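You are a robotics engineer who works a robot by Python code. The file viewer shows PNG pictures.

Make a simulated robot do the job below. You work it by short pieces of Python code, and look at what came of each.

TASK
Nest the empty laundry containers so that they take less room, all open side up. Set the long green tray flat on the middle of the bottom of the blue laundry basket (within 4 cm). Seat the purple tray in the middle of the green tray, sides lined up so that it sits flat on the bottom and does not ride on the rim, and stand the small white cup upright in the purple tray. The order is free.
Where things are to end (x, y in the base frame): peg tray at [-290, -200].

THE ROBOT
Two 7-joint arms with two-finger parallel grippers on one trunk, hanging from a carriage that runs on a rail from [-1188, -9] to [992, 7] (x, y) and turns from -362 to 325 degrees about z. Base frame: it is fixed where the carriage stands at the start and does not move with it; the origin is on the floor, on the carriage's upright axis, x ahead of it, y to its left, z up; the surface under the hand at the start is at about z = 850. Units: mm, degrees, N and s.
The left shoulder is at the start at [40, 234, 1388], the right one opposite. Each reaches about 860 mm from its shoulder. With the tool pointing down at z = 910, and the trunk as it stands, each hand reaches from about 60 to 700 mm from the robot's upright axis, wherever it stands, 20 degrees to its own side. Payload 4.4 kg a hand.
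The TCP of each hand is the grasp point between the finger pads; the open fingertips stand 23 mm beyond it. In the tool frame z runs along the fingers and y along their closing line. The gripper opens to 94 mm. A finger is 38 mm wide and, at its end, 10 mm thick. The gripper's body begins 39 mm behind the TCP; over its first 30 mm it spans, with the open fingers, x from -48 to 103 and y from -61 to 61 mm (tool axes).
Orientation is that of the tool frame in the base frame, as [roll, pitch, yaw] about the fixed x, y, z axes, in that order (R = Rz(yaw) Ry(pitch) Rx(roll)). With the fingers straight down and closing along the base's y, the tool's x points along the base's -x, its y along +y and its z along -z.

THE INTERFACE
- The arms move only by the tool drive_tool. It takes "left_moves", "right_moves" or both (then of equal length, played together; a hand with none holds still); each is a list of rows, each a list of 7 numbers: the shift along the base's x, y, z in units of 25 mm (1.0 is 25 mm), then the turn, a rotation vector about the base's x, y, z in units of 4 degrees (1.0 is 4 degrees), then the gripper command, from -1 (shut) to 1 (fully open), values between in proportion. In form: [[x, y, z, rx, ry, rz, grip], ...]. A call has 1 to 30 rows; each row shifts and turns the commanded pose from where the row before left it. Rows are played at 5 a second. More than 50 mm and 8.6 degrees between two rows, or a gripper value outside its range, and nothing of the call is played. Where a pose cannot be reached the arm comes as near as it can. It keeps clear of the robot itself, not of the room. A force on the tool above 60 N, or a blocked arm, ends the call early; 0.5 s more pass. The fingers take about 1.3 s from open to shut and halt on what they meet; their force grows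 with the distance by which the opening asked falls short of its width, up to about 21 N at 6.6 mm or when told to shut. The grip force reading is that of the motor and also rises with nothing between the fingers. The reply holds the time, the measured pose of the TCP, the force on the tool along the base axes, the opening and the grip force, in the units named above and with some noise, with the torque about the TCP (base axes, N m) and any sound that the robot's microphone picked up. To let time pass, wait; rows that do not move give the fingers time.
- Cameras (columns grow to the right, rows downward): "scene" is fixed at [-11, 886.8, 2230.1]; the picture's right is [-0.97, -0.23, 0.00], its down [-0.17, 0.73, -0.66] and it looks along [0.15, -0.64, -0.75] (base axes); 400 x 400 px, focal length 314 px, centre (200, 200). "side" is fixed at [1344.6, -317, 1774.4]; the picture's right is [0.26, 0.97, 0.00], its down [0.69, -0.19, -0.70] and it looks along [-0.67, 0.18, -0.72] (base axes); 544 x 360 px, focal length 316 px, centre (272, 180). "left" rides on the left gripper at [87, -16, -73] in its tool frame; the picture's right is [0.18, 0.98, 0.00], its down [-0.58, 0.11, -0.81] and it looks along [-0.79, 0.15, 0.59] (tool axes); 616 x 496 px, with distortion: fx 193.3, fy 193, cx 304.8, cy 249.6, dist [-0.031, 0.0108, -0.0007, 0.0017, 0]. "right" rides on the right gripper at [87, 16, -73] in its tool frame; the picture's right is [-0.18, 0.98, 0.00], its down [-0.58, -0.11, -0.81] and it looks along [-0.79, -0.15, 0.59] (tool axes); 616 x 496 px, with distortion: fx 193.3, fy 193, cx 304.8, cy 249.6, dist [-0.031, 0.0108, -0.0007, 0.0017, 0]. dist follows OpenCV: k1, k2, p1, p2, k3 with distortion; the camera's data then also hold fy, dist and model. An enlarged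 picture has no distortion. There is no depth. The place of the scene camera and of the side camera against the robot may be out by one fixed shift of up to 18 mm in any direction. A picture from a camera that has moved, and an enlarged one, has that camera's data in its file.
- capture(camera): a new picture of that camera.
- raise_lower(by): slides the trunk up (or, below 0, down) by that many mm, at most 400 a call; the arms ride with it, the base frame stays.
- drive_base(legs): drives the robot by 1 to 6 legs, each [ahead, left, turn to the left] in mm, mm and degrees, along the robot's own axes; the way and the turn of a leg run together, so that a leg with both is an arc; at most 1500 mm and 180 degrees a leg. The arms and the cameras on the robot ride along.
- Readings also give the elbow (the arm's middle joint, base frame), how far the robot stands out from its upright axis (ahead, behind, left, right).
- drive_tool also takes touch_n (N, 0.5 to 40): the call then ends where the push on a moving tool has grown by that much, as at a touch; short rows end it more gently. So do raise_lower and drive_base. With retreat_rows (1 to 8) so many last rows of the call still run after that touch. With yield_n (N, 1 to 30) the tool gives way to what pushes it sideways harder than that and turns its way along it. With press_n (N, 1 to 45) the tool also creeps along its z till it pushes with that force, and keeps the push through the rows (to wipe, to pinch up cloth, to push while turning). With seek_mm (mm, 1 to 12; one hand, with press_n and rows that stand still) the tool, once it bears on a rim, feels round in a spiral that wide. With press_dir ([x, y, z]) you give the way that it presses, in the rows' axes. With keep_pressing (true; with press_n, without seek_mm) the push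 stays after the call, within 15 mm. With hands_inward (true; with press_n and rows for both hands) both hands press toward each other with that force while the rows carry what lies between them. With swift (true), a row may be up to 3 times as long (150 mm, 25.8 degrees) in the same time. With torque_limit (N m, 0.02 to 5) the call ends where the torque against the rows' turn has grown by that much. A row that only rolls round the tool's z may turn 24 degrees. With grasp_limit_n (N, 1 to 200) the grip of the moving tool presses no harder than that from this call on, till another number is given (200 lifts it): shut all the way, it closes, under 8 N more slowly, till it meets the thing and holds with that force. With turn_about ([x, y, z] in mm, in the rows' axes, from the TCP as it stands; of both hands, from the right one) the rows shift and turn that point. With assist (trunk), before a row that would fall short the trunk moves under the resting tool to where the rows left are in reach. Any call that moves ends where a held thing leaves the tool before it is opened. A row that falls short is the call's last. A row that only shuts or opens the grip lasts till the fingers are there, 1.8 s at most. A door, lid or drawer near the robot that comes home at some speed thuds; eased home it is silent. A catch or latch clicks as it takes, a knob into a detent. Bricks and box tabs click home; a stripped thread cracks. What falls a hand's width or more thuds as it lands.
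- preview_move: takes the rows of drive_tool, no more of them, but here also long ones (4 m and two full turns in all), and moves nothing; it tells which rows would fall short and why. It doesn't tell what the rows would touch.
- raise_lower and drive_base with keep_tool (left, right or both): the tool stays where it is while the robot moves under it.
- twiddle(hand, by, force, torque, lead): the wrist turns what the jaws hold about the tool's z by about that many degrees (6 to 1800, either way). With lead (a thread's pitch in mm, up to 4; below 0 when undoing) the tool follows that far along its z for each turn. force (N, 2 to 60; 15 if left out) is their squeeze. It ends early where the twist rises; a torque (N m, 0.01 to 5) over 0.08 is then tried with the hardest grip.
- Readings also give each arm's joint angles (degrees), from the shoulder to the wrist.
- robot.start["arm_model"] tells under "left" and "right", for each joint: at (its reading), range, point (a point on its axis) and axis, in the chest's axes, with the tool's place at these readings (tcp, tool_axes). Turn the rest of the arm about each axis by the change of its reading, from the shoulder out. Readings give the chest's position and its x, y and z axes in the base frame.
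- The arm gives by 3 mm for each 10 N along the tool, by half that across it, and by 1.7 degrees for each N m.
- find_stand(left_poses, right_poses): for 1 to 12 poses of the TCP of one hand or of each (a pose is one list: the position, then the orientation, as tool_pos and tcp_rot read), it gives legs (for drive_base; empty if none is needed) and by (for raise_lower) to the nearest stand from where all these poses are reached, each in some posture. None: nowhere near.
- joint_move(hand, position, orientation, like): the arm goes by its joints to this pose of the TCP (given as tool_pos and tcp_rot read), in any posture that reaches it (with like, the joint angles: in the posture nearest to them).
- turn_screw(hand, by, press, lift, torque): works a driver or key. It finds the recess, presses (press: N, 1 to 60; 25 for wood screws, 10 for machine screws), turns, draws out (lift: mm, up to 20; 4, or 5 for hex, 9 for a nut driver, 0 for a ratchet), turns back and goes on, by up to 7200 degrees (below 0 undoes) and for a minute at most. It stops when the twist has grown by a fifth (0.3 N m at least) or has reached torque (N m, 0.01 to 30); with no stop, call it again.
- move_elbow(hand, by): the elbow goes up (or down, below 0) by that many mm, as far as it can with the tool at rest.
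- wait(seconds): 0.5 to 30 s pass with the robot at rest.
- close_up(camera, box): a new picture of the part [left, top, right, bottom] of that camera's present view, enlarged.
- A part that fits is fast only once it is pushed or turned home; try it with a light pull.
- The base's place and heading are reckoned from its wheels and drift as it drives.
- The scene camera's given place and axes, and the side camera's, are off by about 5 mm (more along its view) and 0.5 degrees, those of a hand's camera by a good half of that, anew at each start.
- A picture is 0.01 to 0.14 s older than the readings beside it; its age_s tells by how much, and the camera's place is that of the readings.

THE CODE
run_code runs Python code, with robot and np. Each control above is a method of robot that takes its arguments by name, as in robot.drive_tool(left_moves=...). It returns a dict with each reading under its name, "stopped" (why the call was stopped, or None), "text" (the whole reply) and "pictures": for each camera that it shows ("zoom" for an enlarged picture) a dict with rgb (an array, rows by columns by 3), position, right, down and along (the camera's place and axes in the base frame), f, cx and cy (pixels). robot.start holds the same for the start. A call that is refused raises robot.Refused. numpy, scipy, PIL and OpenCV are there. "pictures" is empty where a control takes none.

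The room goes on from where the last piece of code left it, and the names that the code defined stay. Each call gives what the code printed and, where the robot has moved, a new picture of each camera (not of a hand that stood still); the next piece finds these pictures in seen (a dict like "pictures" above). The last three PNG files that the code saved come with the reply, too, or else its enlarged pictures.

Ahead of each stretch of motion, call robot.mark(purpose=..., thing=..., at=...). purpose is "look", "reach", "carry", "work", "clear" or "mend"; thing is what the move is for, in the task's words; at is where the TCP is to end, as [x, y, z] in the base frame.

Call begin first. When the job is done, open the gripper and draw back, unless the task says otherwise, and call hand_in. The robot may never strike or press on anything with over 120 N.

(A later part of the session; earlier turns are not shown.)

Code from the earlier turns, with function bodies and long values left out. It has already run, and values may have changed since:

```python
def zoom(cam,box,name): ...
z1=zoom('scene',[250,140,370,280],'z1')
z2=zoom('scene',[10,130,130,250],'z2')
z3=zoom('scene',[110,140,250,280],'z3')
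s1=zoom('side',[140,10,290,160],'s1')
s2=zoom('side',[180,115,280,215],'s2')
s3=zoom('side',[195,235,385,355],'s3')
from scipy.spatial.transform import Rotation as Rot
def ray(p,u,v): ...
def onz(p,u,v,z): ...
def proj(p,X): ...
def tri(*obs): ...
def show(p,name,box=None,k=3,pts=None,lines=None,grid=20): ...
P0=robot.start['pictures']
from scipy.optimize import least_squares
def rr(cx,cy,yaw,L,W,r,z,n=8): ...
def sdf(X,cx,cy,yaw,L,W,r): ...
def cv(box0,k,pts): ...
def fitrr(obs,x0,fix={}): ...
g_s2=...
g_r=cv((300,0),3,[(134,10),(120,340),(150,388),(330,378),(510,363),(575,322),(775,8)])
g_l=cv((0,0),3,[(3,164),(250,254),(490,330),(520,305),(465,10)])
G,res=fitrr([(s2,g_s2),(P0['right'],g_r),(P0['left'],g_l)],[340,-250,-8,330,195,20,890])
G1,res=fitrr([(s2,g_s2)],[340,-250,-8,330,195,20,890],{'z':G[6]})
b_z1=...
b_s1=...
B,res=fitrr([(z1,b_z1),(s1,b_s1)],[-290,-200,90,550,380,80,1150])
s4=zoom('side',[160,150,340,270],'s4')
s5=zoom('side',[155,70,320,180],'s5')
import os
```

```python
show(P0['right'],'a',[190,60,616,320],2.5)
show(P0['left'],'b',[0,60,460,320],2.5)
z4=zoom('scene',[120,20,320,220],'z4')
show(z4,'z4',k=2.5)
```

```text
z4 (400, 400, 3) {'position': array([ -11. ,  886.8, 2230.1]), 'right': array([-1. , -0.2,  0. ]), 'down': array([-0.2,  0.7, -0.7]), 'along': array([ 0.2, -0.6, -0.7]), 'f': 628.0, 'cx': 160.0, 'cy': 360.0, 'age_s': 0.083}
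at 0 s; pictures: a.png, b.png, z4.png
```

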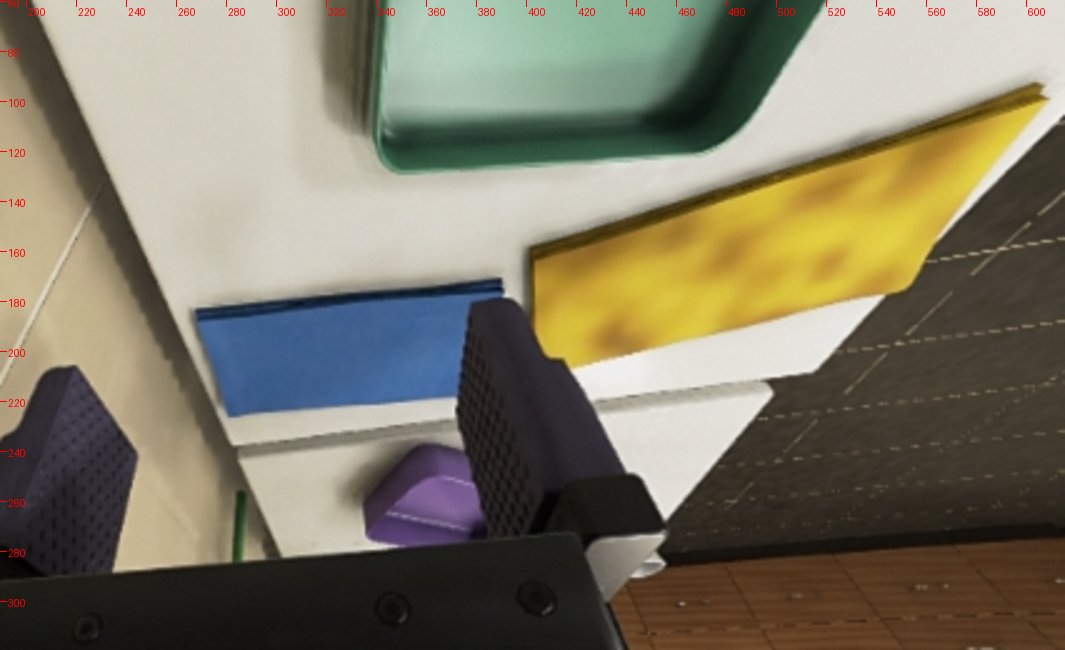

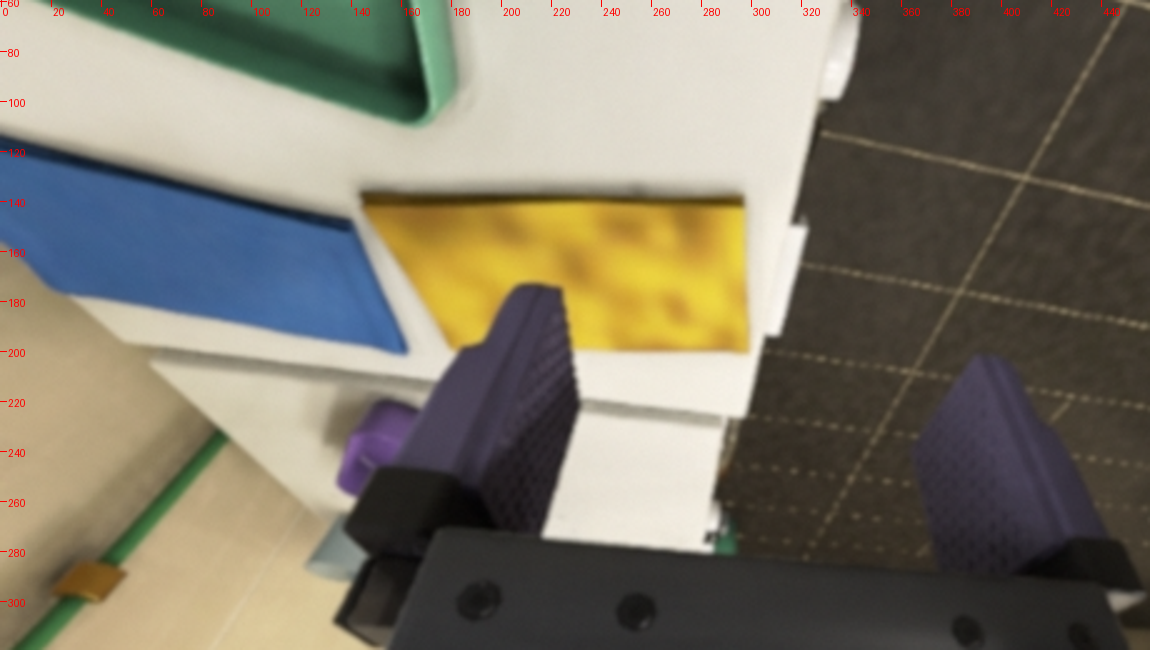

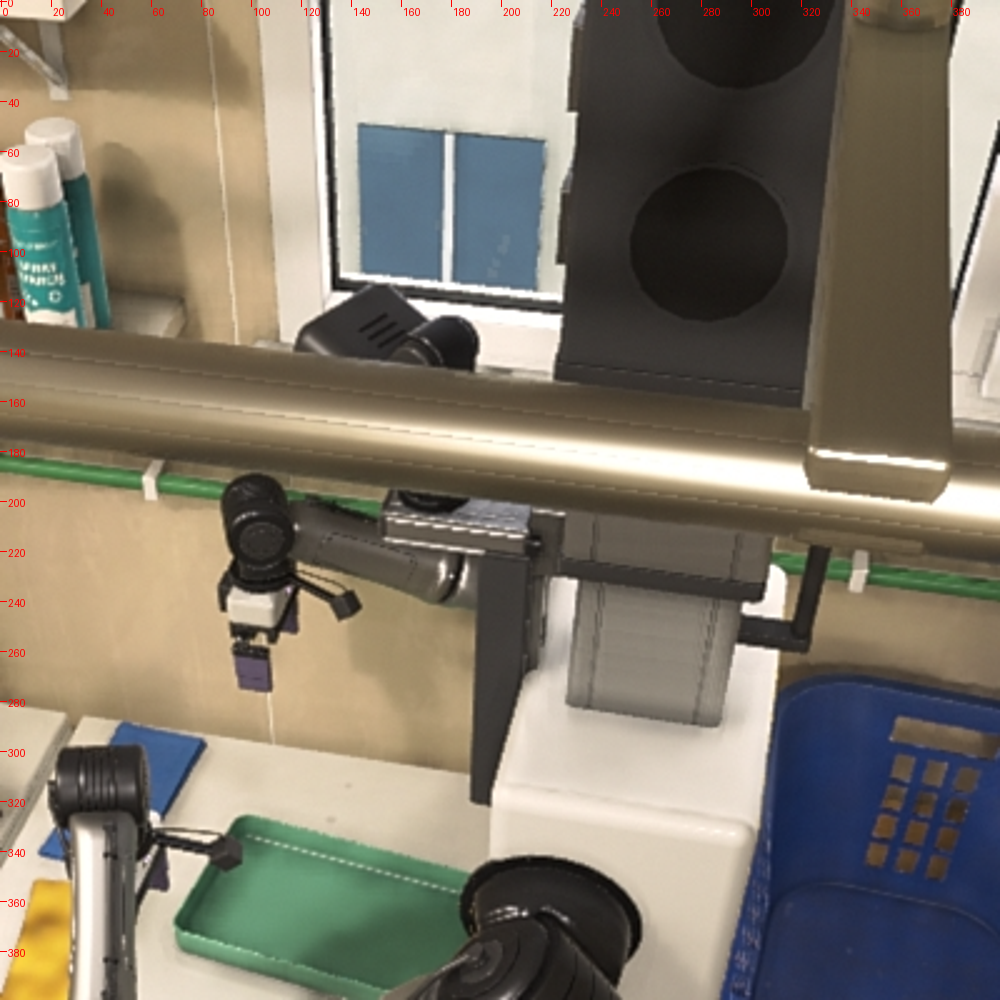

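```python
PR,PL=P0['right'],P0['left']
R_=lambda x,y:('right',PR,190+x/2.5-.5,60+y/2.5-.5)
L_=lambda x,y:('left',PL,x/2.5-.5,60+y/2.5-.5)
S4=lambda x,y:('side',s4,x/2,y/2)
S5=lambda x,y:('side',s5,x/2,y/2)
Z3=lambda x,y:('scene',z3,x/2.5,y/2.5)
feats={'A':[('right',PR,292,34),S4(172,193),Z3(544,314)],
'B':[('right',PR,240,42),S4(78,205),Z3(569,265)],
'C':[('left',PL,297,43),S4(742,121)],
'y1':[R_(533,259),L_(362,204),S4(453,346)],
'y2':[R_(1047,98),L_(744,205),S4(820,218)],
'y3':[R_(908,290),L_(749,351),S4(917,355),Z3(50,657)],
'y4':[L_(452,349),S4(533,498),Z3(120,400)],
'ba':[R_(503,291),L_(352,231),S4(431,377)],
'bb':[L_(408,353),S4(457,538),Z3(126,360)],
'bc':[R_(197,321),Z3(366,200)],
'bd':[R_(229,416),L_(50,289),Z3(243,175)],
'cc':[S5(783,379),Z3(738,787)],
'sp1':[('side',s3,151,267),('scene',z2,225.5,215.5)],
'sp2':[('side',s3,33,297),('scene',z2,278,130)],
}
known=[([454,-364.6,1095.3],S5(245,497)),([436.9,-360,1095.3],Z3(436,129)),([465,-52,1104.8],S5(826,404)),([465,52,1104.8],S5(1012,376))]
cams=['scene','side','right','left']
def adj(p,c):
    q=dict(p);Rm=Rot.from_rotvec(np.radians(c[3:6])).as_matrix()
    q['position']=np.array(p['position'])+c[:3]
    for k in('right','down','along'):q[k]=Rm@np.array(p[k])
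    return q
names=list(feats)
X0=np.array([tri(*[o[1:] for o in feats[n]])[0] for n in names])
def res(v):
    C={c:v[6*i:6*i+6].copy() for i,c in enumerate(cams)};sh=v[24:27];X=v[27:].reshape(-1,3)
    r=list(sh/10)
    for c in cams:
        s=(5,.4) if c in('scene','side') else (2.5,.25)
        r+=list(C[c][:3]/s[0])+list(C[c][3:]/s[1])
    C['scene'][:3]+=sh;C['side'][:3]+=sh
    for n,x in zip(names,X):
        for c,p,u,w in feats[n]:
            r+=list((proj(adj(p,C[c]),x)[0]-[u,w])/(0.8))
        if n in('A','B','C','sp1','sp2'): r.append((x[2]-850)/3)
    for x,(c,p,u,w) in known: r+=list((proj(adj(p,C[c]),x)[0]-[u,w])/1.5)
    return np.array(r)
sol=least_squares(res,np.r_[np.zeros(27),X0.ravel()],loss='soft_l1')
v=sol.x;C={c:v[6*i:6*i+6].copy() for i,c in enumerate(cams)}
C['scene'][:3]+=v[24:27];C['side'][:3]+=v[24:27]
with np.printoptions(precision=2):
    print(C);print(np.abs(sol.fun).max(),np.sqrt(np.mean(sol.fun**2)))
for n,x in zip(names,v[27:].reshape(-1,3)):print(n,x)
SC=lambda p:adj(p,C['scene']); SD=lambda p:adj(p,C['side'])
g_z3=cv((0,0),2.5,[(425,307),(580,347),(735,388),(398,325),(335,430),(320,460),(335,476),(490,520),(620,560)])
h=lambda L:[(u-.5,w-.5) for u,w in L]
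G,r=fitrr([(SD(s2),g_s2),(adj(PR,C['right']),h(g_r)),(adj(PL,C['left']),h(g_l)),(SC(z3),g_z3)],G);print('G',G,r)
B,r=fitrr([(SC(z1),b_z1),(SD(s1),b_s1)],B);print('B',B,r)
p_z2=cv((200,100),5,[(172,382),(200,347),(380,243),(560,140),(610,127),(650,143),(800,262),(817,295),(790,330),(600,447),(430,556),(380,568),(335,553),(250,475)])
p_s3=cv((0,40),3.5,[(315,56),(250,95),(175,245),(102,420),(135,483),(400,566),(660,636),(735,605),(790,430),(847,255),(800,182),(560,118)])
Pp,r=fitrr([(SC(z2),p_z2),(SD(s3),p_s3)],[885,-282,59,195,145,20,890]);print('P',Pp,r)
```

```text
{'scene': array([-6.71,  3.34,  6.83, -0.1 ,  0.02, -0.16]), 'side': array([-8.97,  2.33, 10.9 ,  0.13,  0.16,  0.45]), 'right': array([-0.81,  2.49, -1.24, -0.02,  0.12, -0.01]), 'left': array([ 2.45, -0.  ,  0.34,  0.22, -0.09,  0.46])}
53.49860606498005 5.725018581111612
A [ 372.6 -417.3  850.5]
B [ 367.1 -480.8  850. ]
C [403.  -18.6 850.3]
y1 [ 563.1 -255.6  859.6]
y2 [517.3   1.2 860.8]
y3 [640.   26.4 859.8]
y4 [ 687.4 -231.6  858.9]
ba [ 585.2 -272.7  860.2]
bb [ 701.9 -278.1  855.8]
bc [ 564.  -510.7  862.8]
bd [ 676.9 -516.8  864.9]
cc [112.8  18.9 858.9]
sp1 [ 993.1 -294.2  848.8]
sp2 [ 991.6 -412.1  850.3]
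G [ 316.5 -251.1   -6.9  340.8  199.3   22.9  889.1] [ 0.3  0.1 -0.3  0.2 -0.2  0.4  1.  -0.2 -0.6  0.1 -1.5 -0.8  3.6  0.5  0.3 -0.4 -1.3  1.4 -0.1  0.8  0.8  0.4 -0.7 -0.9 -0.1 -1.3 -1.1  0.4 -0.3
  0.1 -0.6 -1.2  1.2]
B [-290.6 -202.    85.8  584.4  389.8  105.9 1128.6] [-0.8 -0.9  4.1  2.6  2.8 -0.4 -0.5 -1.5  0.6  1.3  0.1  1.4  1.6 -3.7  1.1  2.2 -3.5 -0.3 -4.5  3.4  2.8 -3.  -2.8 -2. ]
P [ 874.3 -283.    59.   198.3  147.    23.6  899. ] [-0.5 -0.1 -0.4 -1.1  0.7  0.9  1.7  0.8 -0.9 -1.   0.6 -0.3 -0.3 -0.3  0.5 -2.  -0.7 -1.2  0.3  1.4  0.1  0.6 -0.5  1.1  0.3  0.4]
at 0 s; pictures: none, as the robot has not moved
```

```python
bb=cv((0,0),2.5,[(245,440),(300,406),(400,413),(520,446),(578,488),(592,540),(587,740),(217,590)])
for q in bb:
    X=onz(SC(z1),*q,864); c,s=np.cos(np.radians(B[2])),np.sin(np.radians(B[2]));d=X[:2]-B[:2]
    print(X, round(c*d[0]+s*d[1]), round(-s*d[0]+c*d[1]))
bi=cv((0,0),2.5,[(360,118),(500,140),(660,172),(745,225),(762,300),(760,500),(757,690),(720,755),(640,780),(450,742),(260,690),(185,640)])
Bi,r=fitrr([(SC(z1),bi)],B,{'z':B[6],'cx':B[0],'cy':B[1],'yaw':B[2]});print(Bi,r)
Bb,r=fitrr([(SC(z1),bb)],B,{'z':864,'cx':B[0],'cy':B[1],'yaw':B[2]});print(Bb,r)
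show(SC(z1),'a',k=2.5,lines=[rr(*B),rr(*Bi),rr(*Bb),rr(B[0],B[1],B[2],340,199,22,903)])
c1=zoom('scene',[30,195,64,229],'b');c2=zoom('side',[335,305,380,345],'c')
show(c1,'b',k=2);show(c2,'c',k=2)
```

```text
[-167.2 -382.2  864. ] -171 -136
[-208.8 -430.2  864. ] -222 -98
[-289.4 -441.   864. ] -238 -19
[-385.5 -426.3  864. ] -231 78
[-430.4 -391.   864. ] -199 126
[-439.9 -338.6  864. ] -147 139
[-431.3 -145.   864. ] 47 145
[-157.5 -222.3  864. ] -10 -134
[-290.6 -202.    85.8  553.9  353.4   88.4 1128.6] [-0.6  2.   2.4  3.1  1.  -0.1 -1.6 -5.2 -3.3 -0.2 -1.6  4.2]
[-290.6 -202.    85.8  474.3  278.9   90.1  864. ] [-0.  -0.9  1.1 -1.6  2.  -0.5  5.1 -5.2]
b (400, 400, 3) {'position': array([ -11. ,  886.8, 2230.1]), 'right': array([-1. , -0.2,  0. ]), 'down': array([-0.2,  0.7, -0.7]), 'along': array([ 0.2, -0.6, -0.7]), 'f': 3694.1, 'cx': 2000.0, 'cy': 58.8, 'age_s': 0.083}
c (360, 544, 3) {'position': array([1344.6, -317. , 1774.4]), 'right': array([0.3, 1. , 0. ]), 'down': array([ 0.7, -0.2, -0.7]), 'along': array([-0.7,  0.2, -0.7]), 'f': 2844.5, 'cx': -497.5, 'cy': -1125.0, 'age_s': 0.077}
at 0 s; pictures: a.png, b.png, c.png
```

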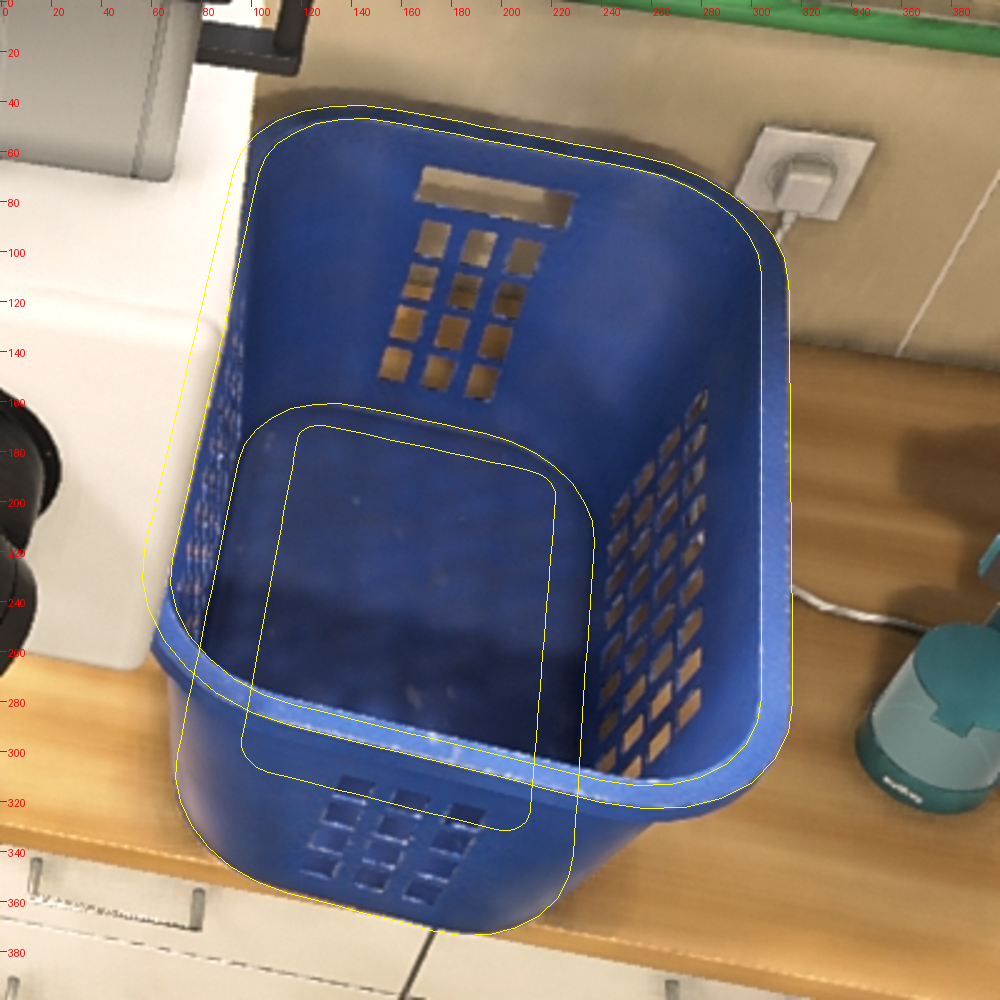

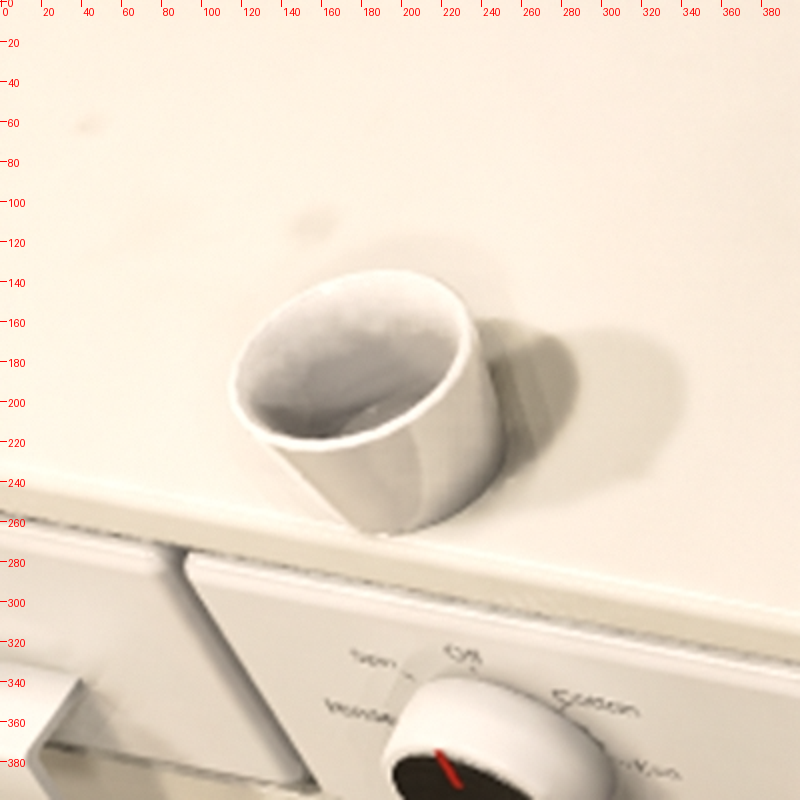

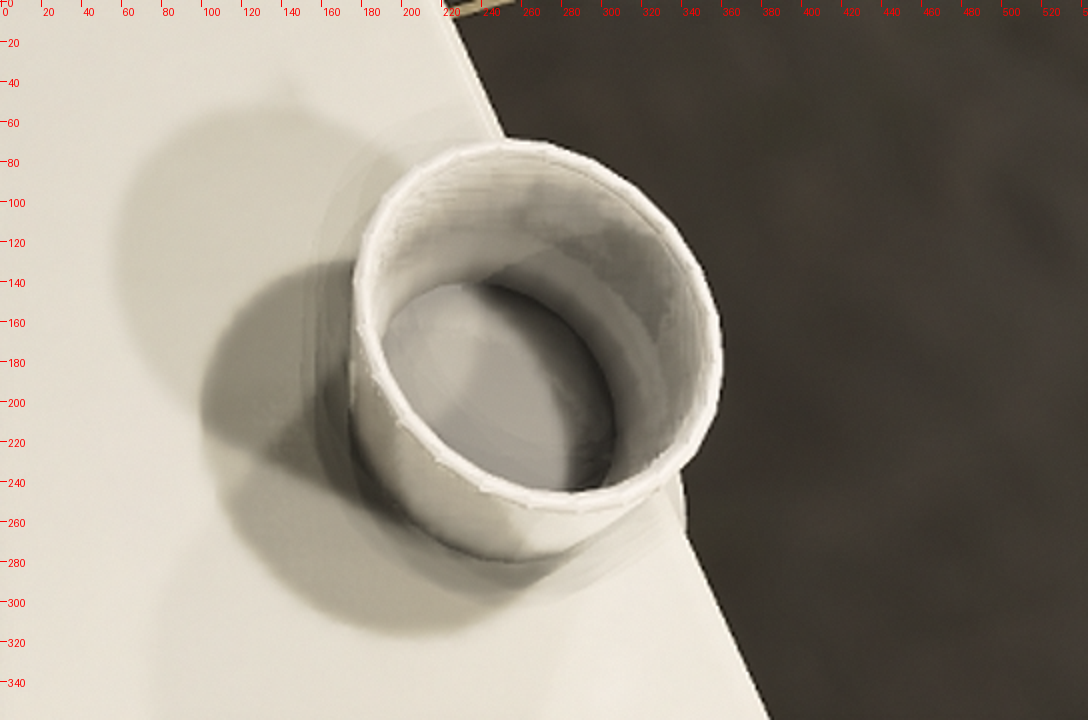

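```python
def fitcirc(obs,x0,z=None):
    def res(v):
        zz=v[3] if z is None else z
        return [np.linalg.norm(onz(p,u,w,zz)[:2]-v[:2])-v[2] for p,pts in obs for u,w in pts]
    r=least_squares(res,x0);return r.x,r.fun
cu1=cv((0,0),2,[(229,390),(255,325),(320,280),(390,268),(450,290),(473,340),(455,390),(390,435),(315,450),(255,435)])
cu2=cv((0,0),2,[(353,285),(385,190),(450,148),(520,138),(620,175),(700,260),(724,365),(685,462),(580,512),(480,488),(395,410)])
CU,r=fitcirc([(SC(c1),cu1),(SD(c2),cu2)],[1080,-5,30,895]);print('cup',CU,r)
cb1=cv((0,0),2,[(385,537),(440,522),(490,485),(503,455)]);cb2=cv((0,0),2,[(352,430),(390,500),(450,548),(510,563),(560,556)])
print(fitcirc([(SC(c1),cb1),(SD(c2),cb2)],[1080,-5,25,850],850))
# wall slopes
print('green bottom',[round(sdf(onz(SD(s2),*q,850),*G[:6]),1) for q in cv((140,50),3.5,[(180,854),(420,832),(690,803)])],[round(sdf(onz(SC(z3),*q,850),*G[:6]),1) for q in cv((0,0),2.5,[(350,506),(480,545),(600,578)])])
print('green inner floor',[round(sdf(onz(SD(s2),*q,853),*G[:6]),1) for q in cv((140,50),3.5,[(200,174),(380,158),(580,140),(134,400)])])
print('purple bottom',[round(sdf(onz(SD(s3),*q,850),*Pp[:6]),1) for q in cv((0,40),3.5,[(180,562),(400,632),(640,700)])],[round(sdf(onz(SC(z2),*q,850),*Pp[:6]),1) for q in cv((200,100),5,[(470,638),(640,532),(800,428),(230,505),(350,622)])])
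print('purple inner floor',[round(sdf(onz(SD(s3),*q,853),*Pp[:6]),1) for q in cv((0,40),3.5,[(270,195),(210,330),(155,455),(500,180)])],[round(sdf(onz(SC(z2),*q,853),*Pp[:6]),1) for q in cv((200,100),5,[(300,392),(450,305),(570,235),(700,265)])])
w1=zoom('scene',[0,0,200,200],'a');show(w1,'a',k=2.5)
w2=zoom('scene',[200,0,400,200],'b');show(w2,'b',k=2.5)
show(P0['side'],'c',k=2)
```

```text
cup [1076.6   -3.5   27.9  889.4] [-1.2 -0.   1.1  0.8 -0.2  0.4  1.7  0.7 -0.6 -1.  -0.7 -0.6 -0.9 -0.5 -0.1  0.8  0.7  0.4  0.3 -0.1 -0.8]
(array([1076.8,   -3.2,   22.2,  850. ]), array([-0.3, -0.3,  0.5,  0.2, -0.2, -0.3,  0. ,  0.1,  0.3]))
green bottom [np.float64(-3.9), np.float64(-3.1), np.float64(-3.3)] [np.float64(-4.9), np.float64(-3.8), np.float64(-5.5)]
green inner floor [np.float64(-1.1), np.float64(-0.5), np.float64(0.3), np.float64(-4.9)]
purple bottom [np.float64(0.1), np.float64(1.3), np.float64(0.3)] [np.float64(-2.7), np.float64(-2.3), np.float64(-3.7), np.float64(-3.4), np.float64(-1.7)]
purple inner floor [np.float64(-7.2), np.float64(-7.2), np.float64(-7.4), np.float64(-1.6)] [np.float64(2.2), np.float64(1.4), np.float64(0.9), np.float64(-3.4)]
a (400, 400, 3) {'position': array([ -11. ,  886.8, 2230.1]), 'right': array([-1. , -0.2,  0. ]), 'down': array([-0.2,  0.7, -0.7]), 'along': array([ 0.2, -0.6, -0.7]), 'f': 628.0, 'cx': 400.0, 'cy': 400.0, 'age_s': 0.083}
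b (400, 400, 3) {'position': array([ -11. ,  886.8, 2230.1]), 'right': array([-1. , -0.2,  0. ]), 'down': array([-0.2,  0.7, -0.7]), 'along': array([ 0.2, -0.6, -0.7]), 'f': 628.0, 'cx': 0.0, 'cy': 400.0, 'age_s': 0.083}
at 0 s; pictures: a.png, b.png, c.png
```

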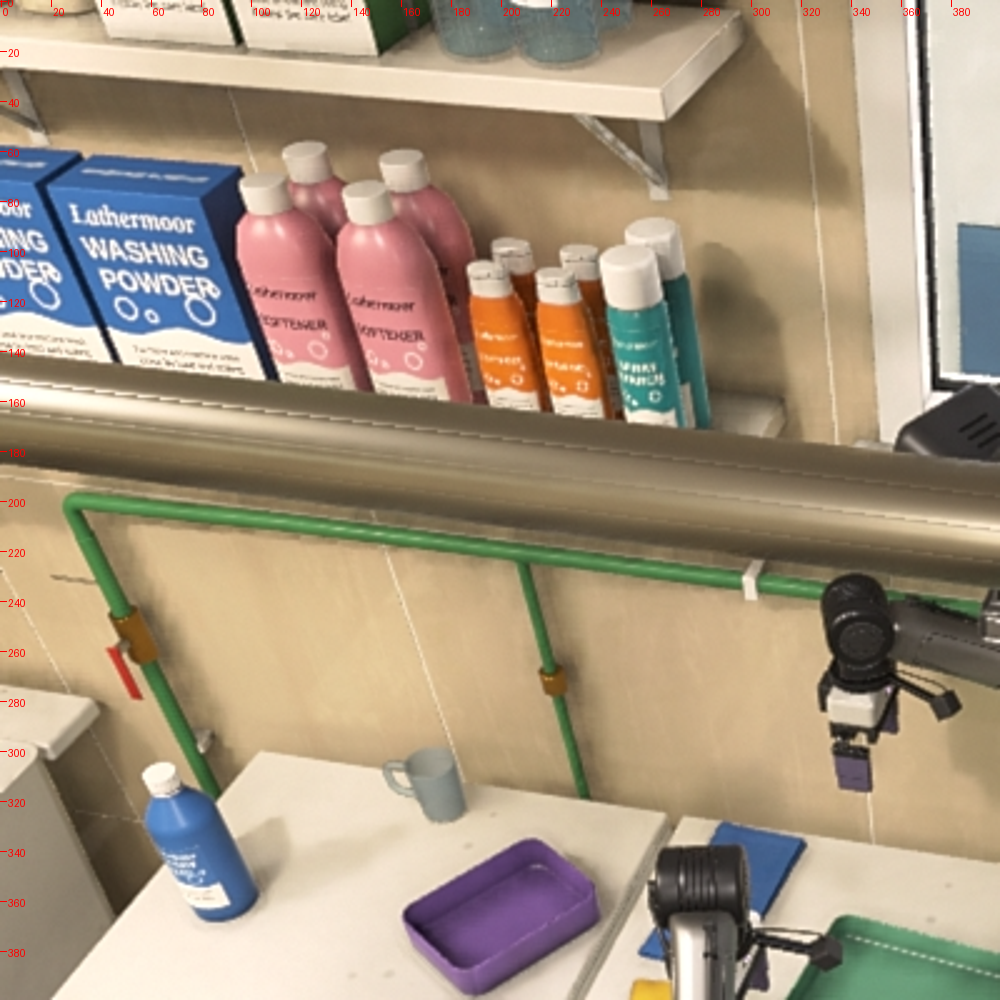

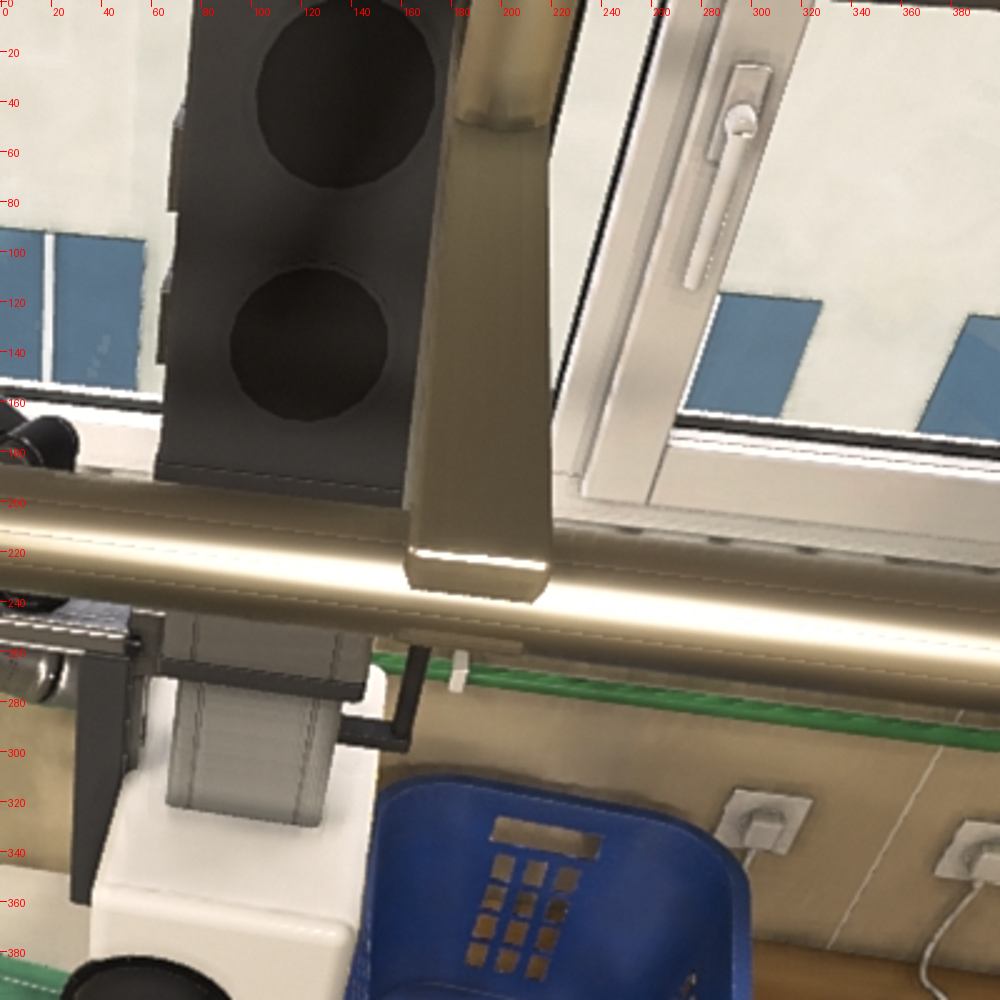

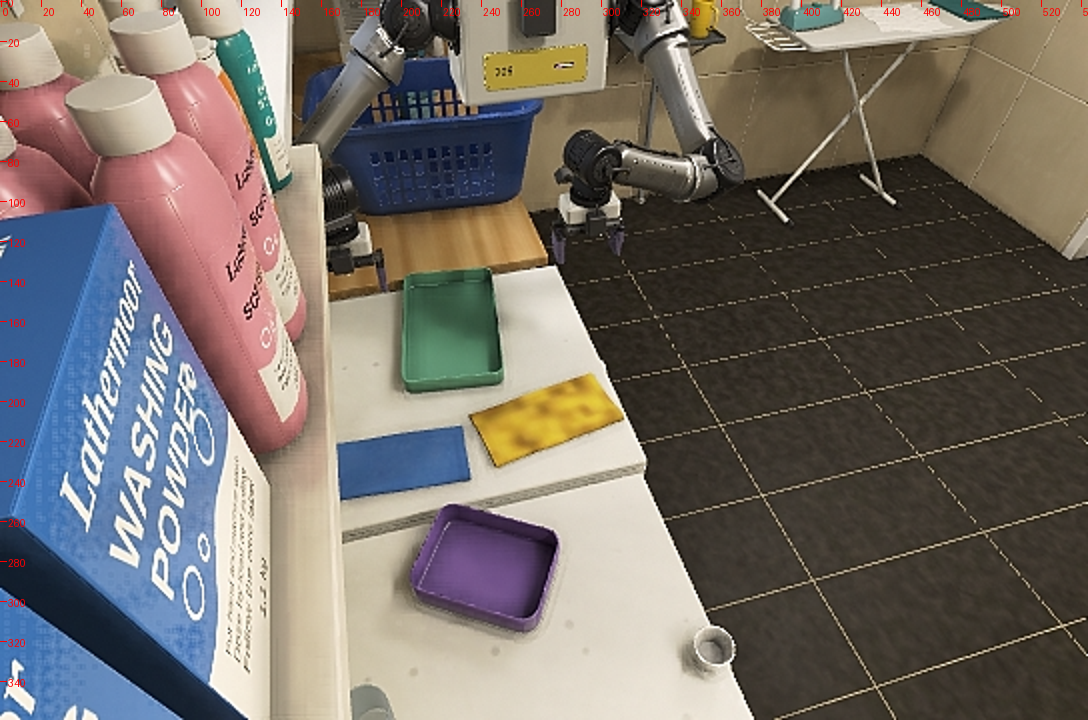

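```python
def ony(p,u,v,y):
    o,d=ray(p,u,v); return o+d*(y-o[1])/d[1]
print('wall/counter',onz(SC(z1),850/2.5,348/2.5,859),onz(SC(w2),830/2.5,950/2.5,859))
print('washer back',onz(SC(w1),262/2.5,752/2.5,850),onz(SC(w1),668/2.5,815/2.5,850))
print('bottle',onz(SC(w1),225/2.5,900/2.5,850),'mug',onz(SC(w1),442/2.5,805/2.5,850))
yw=onz(SC(z1),850/2.5,348/2.5,859)[1]
print('shelf back corner',ony(SC(w1),783/2.5,398/2.5,yw),'upper',ony(SC(w1),740/2.5,10/2.5,yw))
zs=ony(SC(w1),783/2.5,398/2.5,yw)[2]
print('shelf front',onz(SD(P0['side']),158,73,zs),onz(SD(P0['side']),170,350,zs))
print('pipe',ony(SC(w1),750/2.5,578/2.5,yw+30),ony(SC(w2),700/2.5,705/2.5,yw+30))
print('sill',ony(SC(w2),700/2.5,520/2.5,yw+30))
print('trunk bottom', [ (lambda o,d:o+d*(90-o[0])/d[0])(*ray(SD(s1),*q)) for q in [(318,102),(478,86)]])
r=robot.preview_move(right_moves=[[-4,4,-4,0,0,0,0]],left_moves=[[-4,8,-4,0,0,0,1]])
print(r)
```

```text
wall/counter [-660.4 -608.2  859. ] [-700.4 -606.6  859. ]
washer back [1349.1 -522.   850. ] [ 759.6 -526.8  850. ]
bottle [1241.7 -251.5  850. ] mug [1058.7 -477.5  850. ]
shelf back corner [ 567.2 -608.2 1410. ] upper [ 568.2 -608.2 1774.5]
shelf front [ 546.3 -400.  1410. ] [1202.  -393.8 1410. ]
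pipe [ 620.1 -578.2 1199.3] [-437.6 -578.2 1202.2]
sill [-370.2 -578.2 1412.2]
trunk bottom [array([  90. , -142.6, 1241.1]), array([  90. ,  137.8, 1238.5])]
{'stopped': None, 'text': 'every row is in reach', 'every row is in reach': '', 'pictures': {}}
at 0 s; pictures: scene, side
```

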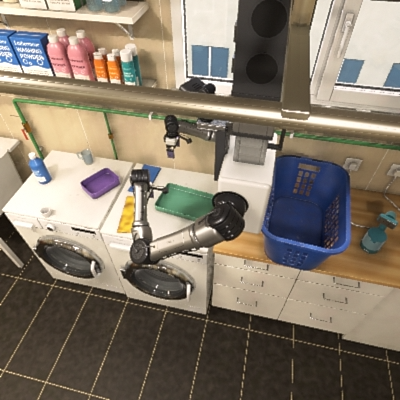

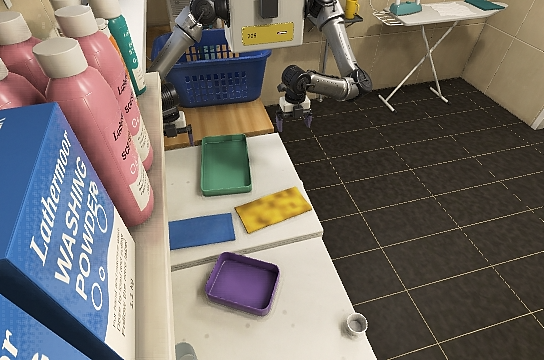

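```python
AM=robot.start['arm_model']
def fk(side,q):
    m=AM[side];Rm=np.eye(3);t=np.zeros(3);pts=[]
    for i in range(7):
        p=np.array(m['point'][i]);a=np.array(m['axis'][i]);a=a/np.linalg.norm(a)
        pts.append(Rm@p+t)
        Ri=Rot.from_rotvec(a*np.radians(q[i]-m['at'][i])).as_matrix()
        t=Rm@(p-Ri@p)+t;Rm=Rm@Ri
    return Rm@np.array(m['tcp'])+t,Rm@np.array(m['tool_axes']).T,np.array(pts)
def Rz(d):return Rot.from_euler('z',d,degrees=True).as_matrix()
RD=np.diag([-1.,1,-1])
def ik(side,pos,Rm,q0,steps=1):
    lo,hi=np.array(AM[side]['range']).T
    def res(q):
        p,Rq,_=fk(side,q)
        return np.r_[p-pos,Rot.from_matrix(Rq@Rm.T).as_rotvec()*300,(q-q0)*0.02]
    r=least_squares(res,np.clip(q0,lo+.01,hi-.01),bounds=(lo,hi));return r.x,np.linalg.norm(r.fun[:6])
def family(side,pos,yaw,base,n=40):
    # base=(x,heading,chest z); world pose -> all postures
    Rb=Rz(base[1]);o=np.array([base[0],0,base[2]])
    pl=Rb.T@(np.array(pos,float)-o);Rl=Rb.T@Rz(yaw)@RD
    lo,hi=np.array(AM[side]['range']).T;out=[]
    q0=np.array(AM[side]['at'])
    for j3 in np.linspace(-110,70,10):
        def res(q):
            p,Rq,_=fk(side,q)
            return np.r_[p-pl,Rot.from_matrix(Rq@Rl.T).as_rotvec()*300,(q[2]-j3)*.05]
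        s=q0.copy();s[2]=j3
        r=least_squares(res,np.clip(s,lo+.01,hi-.01),bounds=(lo,hi),max_nfev=40)
        if np.linalg.norm(r.fun[:6])<1:
            e=Rb@fk(side,r.x)[2][3]+o;out.append((r.x,e))
    return out
for side,pos,yaw,base in [('right',[823,-368,890],-31,(700,-40,1388)),('left',[1077,-3,875],-40,(700,-40,1388)),('right',[218,-239,890],-97,(330,-85,1388)),('left',[316,-251,875],-97,(330,-85,1388))]:
    print(side,pos,base)
    for q,e in family(side,pos,yaw,base):print('  ',q,e)
```

```text
right [823, -368, 890] (700, -40, 1388)
   [  56.3   44.8 -110.   111.9   46.8  -62.8   73.6] [ 601.9 -540.6 1220. ]
   [ 40.9  46.7 -90.  111.9  43.6 -71.5  64.2] [ 558.9 -515.1 1176.5]
   [ 25.5  44.8 -70.  111.9  39.2 -79.7  54.7] [ 525.7 -476.7 1133.9]
   [ 11.   38.5 -50.  111.9  32.6 -88.1  43.1] [ 502.3 -419.6 1089.3]
   [ -1.4  26.  -30.  111.9  21.7 -96.5  26.8] [ 498.1 -332.3 1044. ]
   [ -5.8  17.3 -20.5 111.9  14.2 -99.9  16.3] [ 509.8 -277.7 1026. ]
   [  -8.5    8.3  -12.2  111.9    6.3 -101.8    5.6] [ 530.7 -225.7 1016. ]
   [ -7.9 -23.   14.4 111.9 -20.1 -97.4 -30.2] [ 655.9  -87.2 1039.4]
   [ -7.9 -23.   14.4 111.9 -20.1 -97.4 -30.2] [ 655.9  -87.2 1039.4]
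   [ -7.9 -23.   14.4 111.9 -20.1 -97.4 -30.2] [ 655.9  -87.2 1039.4]
left [1077, -3, 875] (700, -40, 1388)
   [  51.2   51.  -110.   114.9   40.5  -60.6   82.4] [1205.6  237.4 1217.5]
   [ 35.5  52.7 -90.  114.9  38.9 -67.7  73. ] [1172.7  273.4 1183.1]
   [ 19.9  51.  -70.  114.9  36.3 -74.5  63.7] [1131.6  299.5 1148.6]
   [  5.1  45.3 -50.  114.9  31.9 -81.7  52.8] [1076.   315.7 1110.3]
   [ -5.5  36.3 -33.6 114.9  26.  -88.3  40.8] [1011.8  315.2 1074.7]
   [-11.9  25.6 -20.9 114.9  18.8 -93.5  28.3] [ 946.8  296.8 1046.7]
   [-16.4   4.1  -2.3 114.9   3.3 -98.3   3.8] [ 840.   221.7 1020.7]
   [-16.   -6.4   6.  114.9  -4.5 -98.2  -8.2] [ 800.8  171.3 1021.4]
   [-14.5 -15.2  13.3 114.9 -11.  -96.9 -18.3] [ 775.4  123.4 1028.7]
   [-14.6 -15.   13.1 114.9 -10.9 -96.9 -18. ] [ 776.   124.7 1028.5]
right [218, -239, 890] (330, -85, 1388)
   [  45.5   37.6 -109.4  121.6   33.3  -75.2  110.6] [ -85.5 -294.5 1160.2]
   [ 29.3  39.8 -90.  121.6  29.5 -82.8  98. ] [-101.8 -229.  1119.6]
   [ 12.5  37.5 -70.  121.6  24.  -89.6  84.5] [ -96.9 -156.5 1082.8]
   [ -3.6  29.7 -50.  121.6  15.8 -95.6  68.1] [ -64.2  -73.8 1050.3]
   [-11.3  22.7 -39.5 121.6   9.7 -98.1  57.1] [ -29.3  -25.6 1036.9]
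   [-19.7  10.2 -26.5 121.6  -0.1 -99.5  40.3] [  38.8   33.6 1029.3]
   [-27.  -12.3  -9.5 121.6 -15.3 -95.8  13.5] [ 172.8   84.8 1049.1]
   [-28.2 -23.   -2.2 121.6 -21.3 -92.    2. ] [ 235.2   87.  1069.8]
   [-28.2 -23.   -2.2 121.6 -21.3 -92.    2. ] [ 235.2   87.  1069.8]
   [-28.2 -23.   -2.2 121.6 -21.3 -92.    2. ] [ 235.2   87.  1069.8]
left [316, -251, 875] (330, -85, 1388)
   [  48.1   10.1 -110.   102.2   42.5  -77.4   93.3] [ 627.4 -286.2 1130.4]
   [ 30.8  13.2 -90.  102.2  30.7 -89.2  77.5] [ 638.1 -204.  1068.5]
   [ 13.4  10.1 -70.  102.2  16.2 -97.1  59.5] [ 612.2 -112.9 1026.9]
   [ -1.3   2.1 -52.5 102.2   0.3 -99.8  40.6] [ 556.8  -31.1 1012.6]
   [ -6.5  -2.4 -46.  102.2  -6.5 -99.4  32.6] [ 526.9   -1.9 1014.8]
   [-17.7 -16.3 -30.9 102.2 -22.8 -94.2  13.1] [ 439.5   51.8 1041.8]
   [-20.1 -20.6 -27.1 102.2 -26.8 -91.9   8.1] [ 414.5   60.4 1053.9]
   [-21.2 -22.7 -25.4 102.2 -28.7 -90.7   5.8] [ 402.5   63.5 1060.4]
   [-21.4 -23.  -25.1 102.2 -29.  -90.5   5.4] [ 400.6   63.9 1061.5]
   [-21.4 -23.  -25.1 102.2 -29.  -90.5   5.4] [ 400.6   63.9 1061.5]
at 0 s; pictures: none, as the robot has not moved
```

```python
S={'r':robot.start}
def pose(side,r=None):
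    r=r or S['r'];return np.array(r[side+'_tool_pos'],float),Rot.from_euler('xyz',r[side+'_tcp_rot'],degrees=True)
def yawof(Rq):
    x=Rq.as_matrix()[:,0];return (np.degrees(np.arctan2(-x[1],-x[0])))
def ori(yaw):return Rot.from_matrix(Rz(yaw)@RD)
def gcmd(gap):return float(np.clip(gap/47-1,-1,1))
def ease(n):
    t=np.arange(n+1)/n;return 0.6*(1-np.cos(np.pi*t))/2+0.4*t
def rows_from(Ps,Rs,gs):
    return [[*((Ps[i+1]-Ps[i])/25),*(np.degrees((Rs[i+1]*Rs[i].inv()).as_rotvec())/4),float(gs[i])] for i in range(len(Ps)-1)]
def path(side,pos,Rt,g,n,via=None,g0=None,rot_end=1.0):
    # smooth (Bezier) path through control points to the pose
    p0,R0=pose(side);cp=[p0]+[np.array(v,float) for v in (via or [])]+[np.array(pos,float)]
    def bez(t):
        c=list(cp)
        while len(c)>1:c=[a+(b-a)*t for a,b in zip(c[:-1],c[1:])]
        return c[0]
    D=np.array([bez(t) for t in np.linspace(0,1,200)]);s=np.r_[0,np.cumsum(np.linalg.norm(np.diff(D,axis=0),axis=1))]+np.arange(200)*1e-9
    e=ease(n);Ps=[np.array([np.interp(t*s[-1],s,D[:,k]) for k in range(3)]) for t in e]
    rv=(Rt*R0.inv()).as_rotvec();Rs=[Rot.from_rotvec(rv*min(1,t/rot_end))*R0 for t in e]
    return [[float(x) for x in row] for row in rows_from(Ps,Rs,[g]*n)]
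def rep(r):
    S['r']=r;print('stopped',r['stopped'],'t',r['clock'],'base',r['robot x, y, heading'],'chest',r['chest position'],'out',r['stands out'])
    for s in('left','right'):
        if s+'_tool_pos' in r:
            print(s,r[s+'_tool_pos'],r[s+'_tcp_rot'],'yaw %.1f'%yawof(pose(s)[1]),'gap',r[s+'_finger_gap'],'gf',r[s+'_gripper_force'],'F',r[s+'_ft_force'],'T',r[s+'_wrist_torque'],'\n    q',r[s+'_joint angles'],'elbow',r[s+'_elbow'])
    return r
Pg=Pp[:2]-(Pp[3]/2-1.5)*np.array([np.cos(np.radians(Pp[2])),np.sin(np.radians(Pp[2]))])
relR=Rz(40)@np.array([Pg[0]-700,Pg[1]-5,1000]);relL=Rz(40)@np.array([CU[0]-700,CU[1]-5,1000])
print(Pg,relR,relL)
rr_=path('right',relR,ori(9),gcmd(40),9);ll_=path('left',relL,ori(0),gcmd(84),9)
print(robot.preview_move(left_moves=ll_,right_moves=rr_)['text'])
robot.mark(purpose='reach',thing='purple tray and small white cup',at=[float(Pg[0]),float(Pg[1]),888])
r=rep(robot.drive_tool(left_moves=ll_,right_moves=rr_))
```

```text
[ 824.1 -366.7] [ 333.9 -205.  1000. ] [ 294.   235.6 1000. ]
every row is in reach
stopped stopped in row 4 (right hand): the arm was blocked (forearm on something outside); the commanded pose is now the measured one t 1.9 base [-0.8, -3.7, -0.0] chest [0.6, -0.3, 1387.3] out [478.0, 94.0, 399.0, 598.0]
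left [429.8, 29.1, 1110.5] [180.0, 0.0, -180.0] yaw 0.0 gap 83.9 gf 0.0 F [-0.8, -0.5, -0.5] T [0.03, -0.03, 0.0] 
    q [53.1, 18.9, -65.7, 109.9, 59.2, -109.7, 78.0] elbow [338.3, 329.3, 1177.9]
right [423.2, -385.9, 1100.5] [179.6, 0.1, -178.7] yaw 1.3 gap 39.6 gf 0.1 F [0.5, -0.2, 0.4] T [0.0, 0.02, 0.02] 
    q [17.0, 49.4, -12.9, 115.1, 56.8, -111.9, 28.1] elbow [143.2, -512.7, 1155.5]
at 2 s; hardest press of base, trunk or arm so far: 43 N; pictures: scene, right, left, side
```

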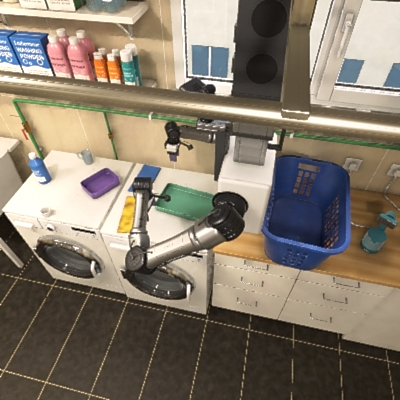

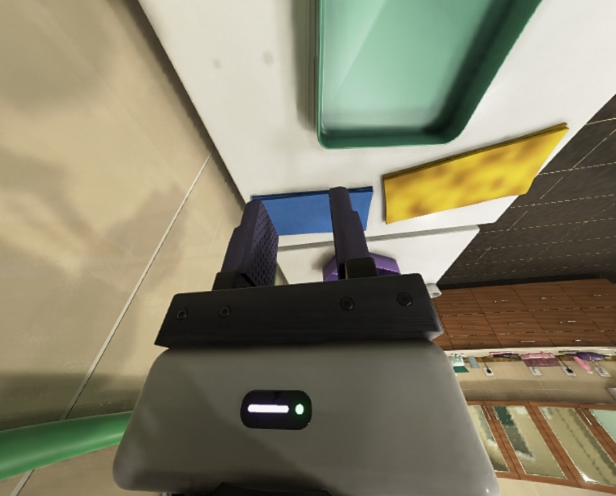

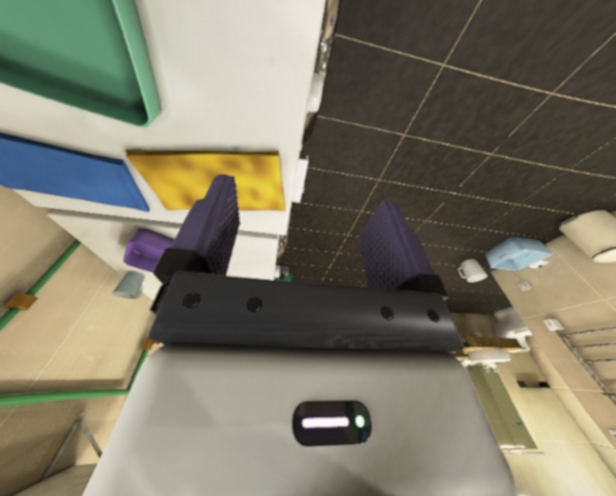

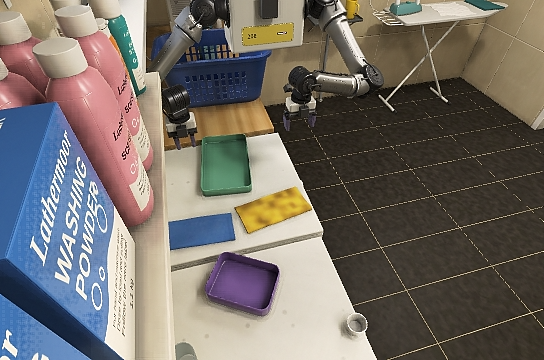

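```python
print(S['r']['text'])
def chest(r=None):
    r=r or S['r'];return np.array(r['chest position']),np.array(r['chest axes']).T
def track(side,q,Ps,Rs):
    o,Rc=chest();out=[]
    for p,Rq in zip(Ps,Rs):
        q,e=ik(side,Rc.T@(p-o),Rc.T@Rq.as_matrix(),q);out.append(q)
    return out
for s in('left','right'):
    q0=np.array(robot.start[s+'_joint angles']);p0,R0=pose(s,robot.start);p1,R1=pose(s)
    q=track(s,q0,[p0+(p1-p0)*t for t in np.linspace(.2,1,5)],[R1]*5)[-1]
    print(s,'minnorm',q,fk(s,q)[2][3],'actual',S['r'][s+'_joint angles'],fk(s,np.array(S['r'][s+'_joint angles']))[2][3])
qn=np.array(S['r']['right_joint angles'])
for q,e in family('right',relR,9,(0,0,1388)):
    E=np.array([fk('right',qn+(q-qn)*t)[2][3] for t in np.linspace(0,1,6)])
    print(q,e,'path y',E[:,1])
```

```text
clock: 1.9
left_tool_pos: [429.8, 29.1, 1110.5]
left_tcp_rot: [180.0, 0.0, -180.0]
left_ft_force: [-0.8, -0.5, -0.5]
left_wrist_torque: [0.03, -0.03, 0.0]
left_finger_gap: 83.9
left_gripper_force: 0.0
left_joint angles: [53.1, 18.9, -65.7, 109.9, 59.2, -109.7, 78.0]
left_elbow: [338.3, 329.3, 1177.9]
right_tool_pos: [423.2, -385.9, 1100.5]
right_tcp_rot: [179.6, 0.1, -178.7]
right_ft_force: [0.5, -0.2, 0.4]
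right_wrist_torque: [0.0, 0.02, 0.02]
right_finger_gap: 39.6
right_gripper_force: 0.1
right_joint angles: [17.0, 49.4, -12.9, 115.1, 56.8, -111.9, 28.1]
right_elbow: [143.2, -512.7, 1155.5]
left joints allow a turn about the tool's z of: [260.0, -90.0]
right joints allow a turn about the tool's z of: [140.0, -210.0]
the right forearm leant on something, up to 53 N
trunk travel left (down, up): [-523.0, 247.0]
robot x, y, heading: [-0.8, -3.7, -0.0]
stands out: [478.0, 94.0, 399.0, 598.0]
chest position: [0.6, -0.3, 1387.3]
chest axes: [[1.0, 0.0, 0.0001], [0.0, 1.0, -0.0004], [-0.0001, 0.0004, 1.0]]
hardest press of base, trunk or arm so far: 43 N
stops so far: 1
stopped in row 4 (right hand): the arm was blocked (forearm on something outside); the commanded pose is now the measured one
left minnorm [  48.2   16.7  -60.1  110.    54.5 -114.4   74.6] [ 323.8  315.8 -232.4] actual [53.1, 18.9, -65.7, 109.9, 59.2, -109.7, 78.0] [ 338.4  328.7 -208. ]
right minnorm [  15.7   46.5   -9.8  115.1   54.2 -114.3   25.9] [ 140.4 -502.4 -243.4] actual [17.0, 49.4, -12.9, 115.1, 56.8, -111.9, 28.1] [ 142.  -514.1 -229.2]
[  66.2   50.9 -106.5  126.8   55.6  -72.8   74.6] [ 274.  -505.9 1275.2] path y [-514.1 -509.3 -505.6 -503.7 -503.7 -505.9]
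[ 52.5  52.1 -90.  126.8  53.4 -80.7  68.8] [ 241.9 -510.7 1232.8] path y [-514.1 -511.4 -509.4 -508.6 -508.9 -510.7]
[ 35.8  50.3 -70.  126.8  49.7 -90.1  61.3] [ 201.9 -503.5 1181.7] path y [-514.1 -511.  -508.3 -506.1 -504.4 -503.5]
[  19.9   44.   -50.   126.8   43.7 -100.4   51.6] [ 156.2 -477.  1125.6] path y [-514.1 -506.7 -499.3 -491.8 -484.4 -477. ]
[   7.7   33.1  -32.8  126.8   34.3 -110.7   38.5] [ 109.2 -424.5 1071.4] path y [-514.1 -498.  -480.9 -463.  -444.1 -424.5]
[   3.5   26.6  -25.8  126.8   28.3 -115.    30.8] [  88.9 -389.9 1049.4] path y [-514.1 -492.5 -469.1 -444.  -417.6 -389.9]
[   3.5   26.6  -25.8  126.8   28.2 -115.    30.8] [  88.8 -389.9 1049.4] path y [-514.1 -492.5 -469.  -444.  -417.6 -389.9]
[   3.5   26.6  -25.8  126.8   28.2 -115.    30.8] [  88.8 -389.8 1049.4] path y [-514.1 -492.5 -469.  -444.  -417.5 -389.8]
[   3.5   26.6  -25.8  126.8   28.2 -115.    30.7] [  88.7 -389.8 1049.3] path y [-514.1 -492.4 -469.  -444.  -417.5 -389.8]
[   3.5   26.6  -25.8  126.8   28.2 -115.    30.7] [  88.7 -389.7 1049.3] path y [-514.1 -492.4 -469.  -443.9 -417.4 -389.7]
at 2 s; hardest press of base, trunk or arm so far: 43 N; pictures: none, as the robot has not moved
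```

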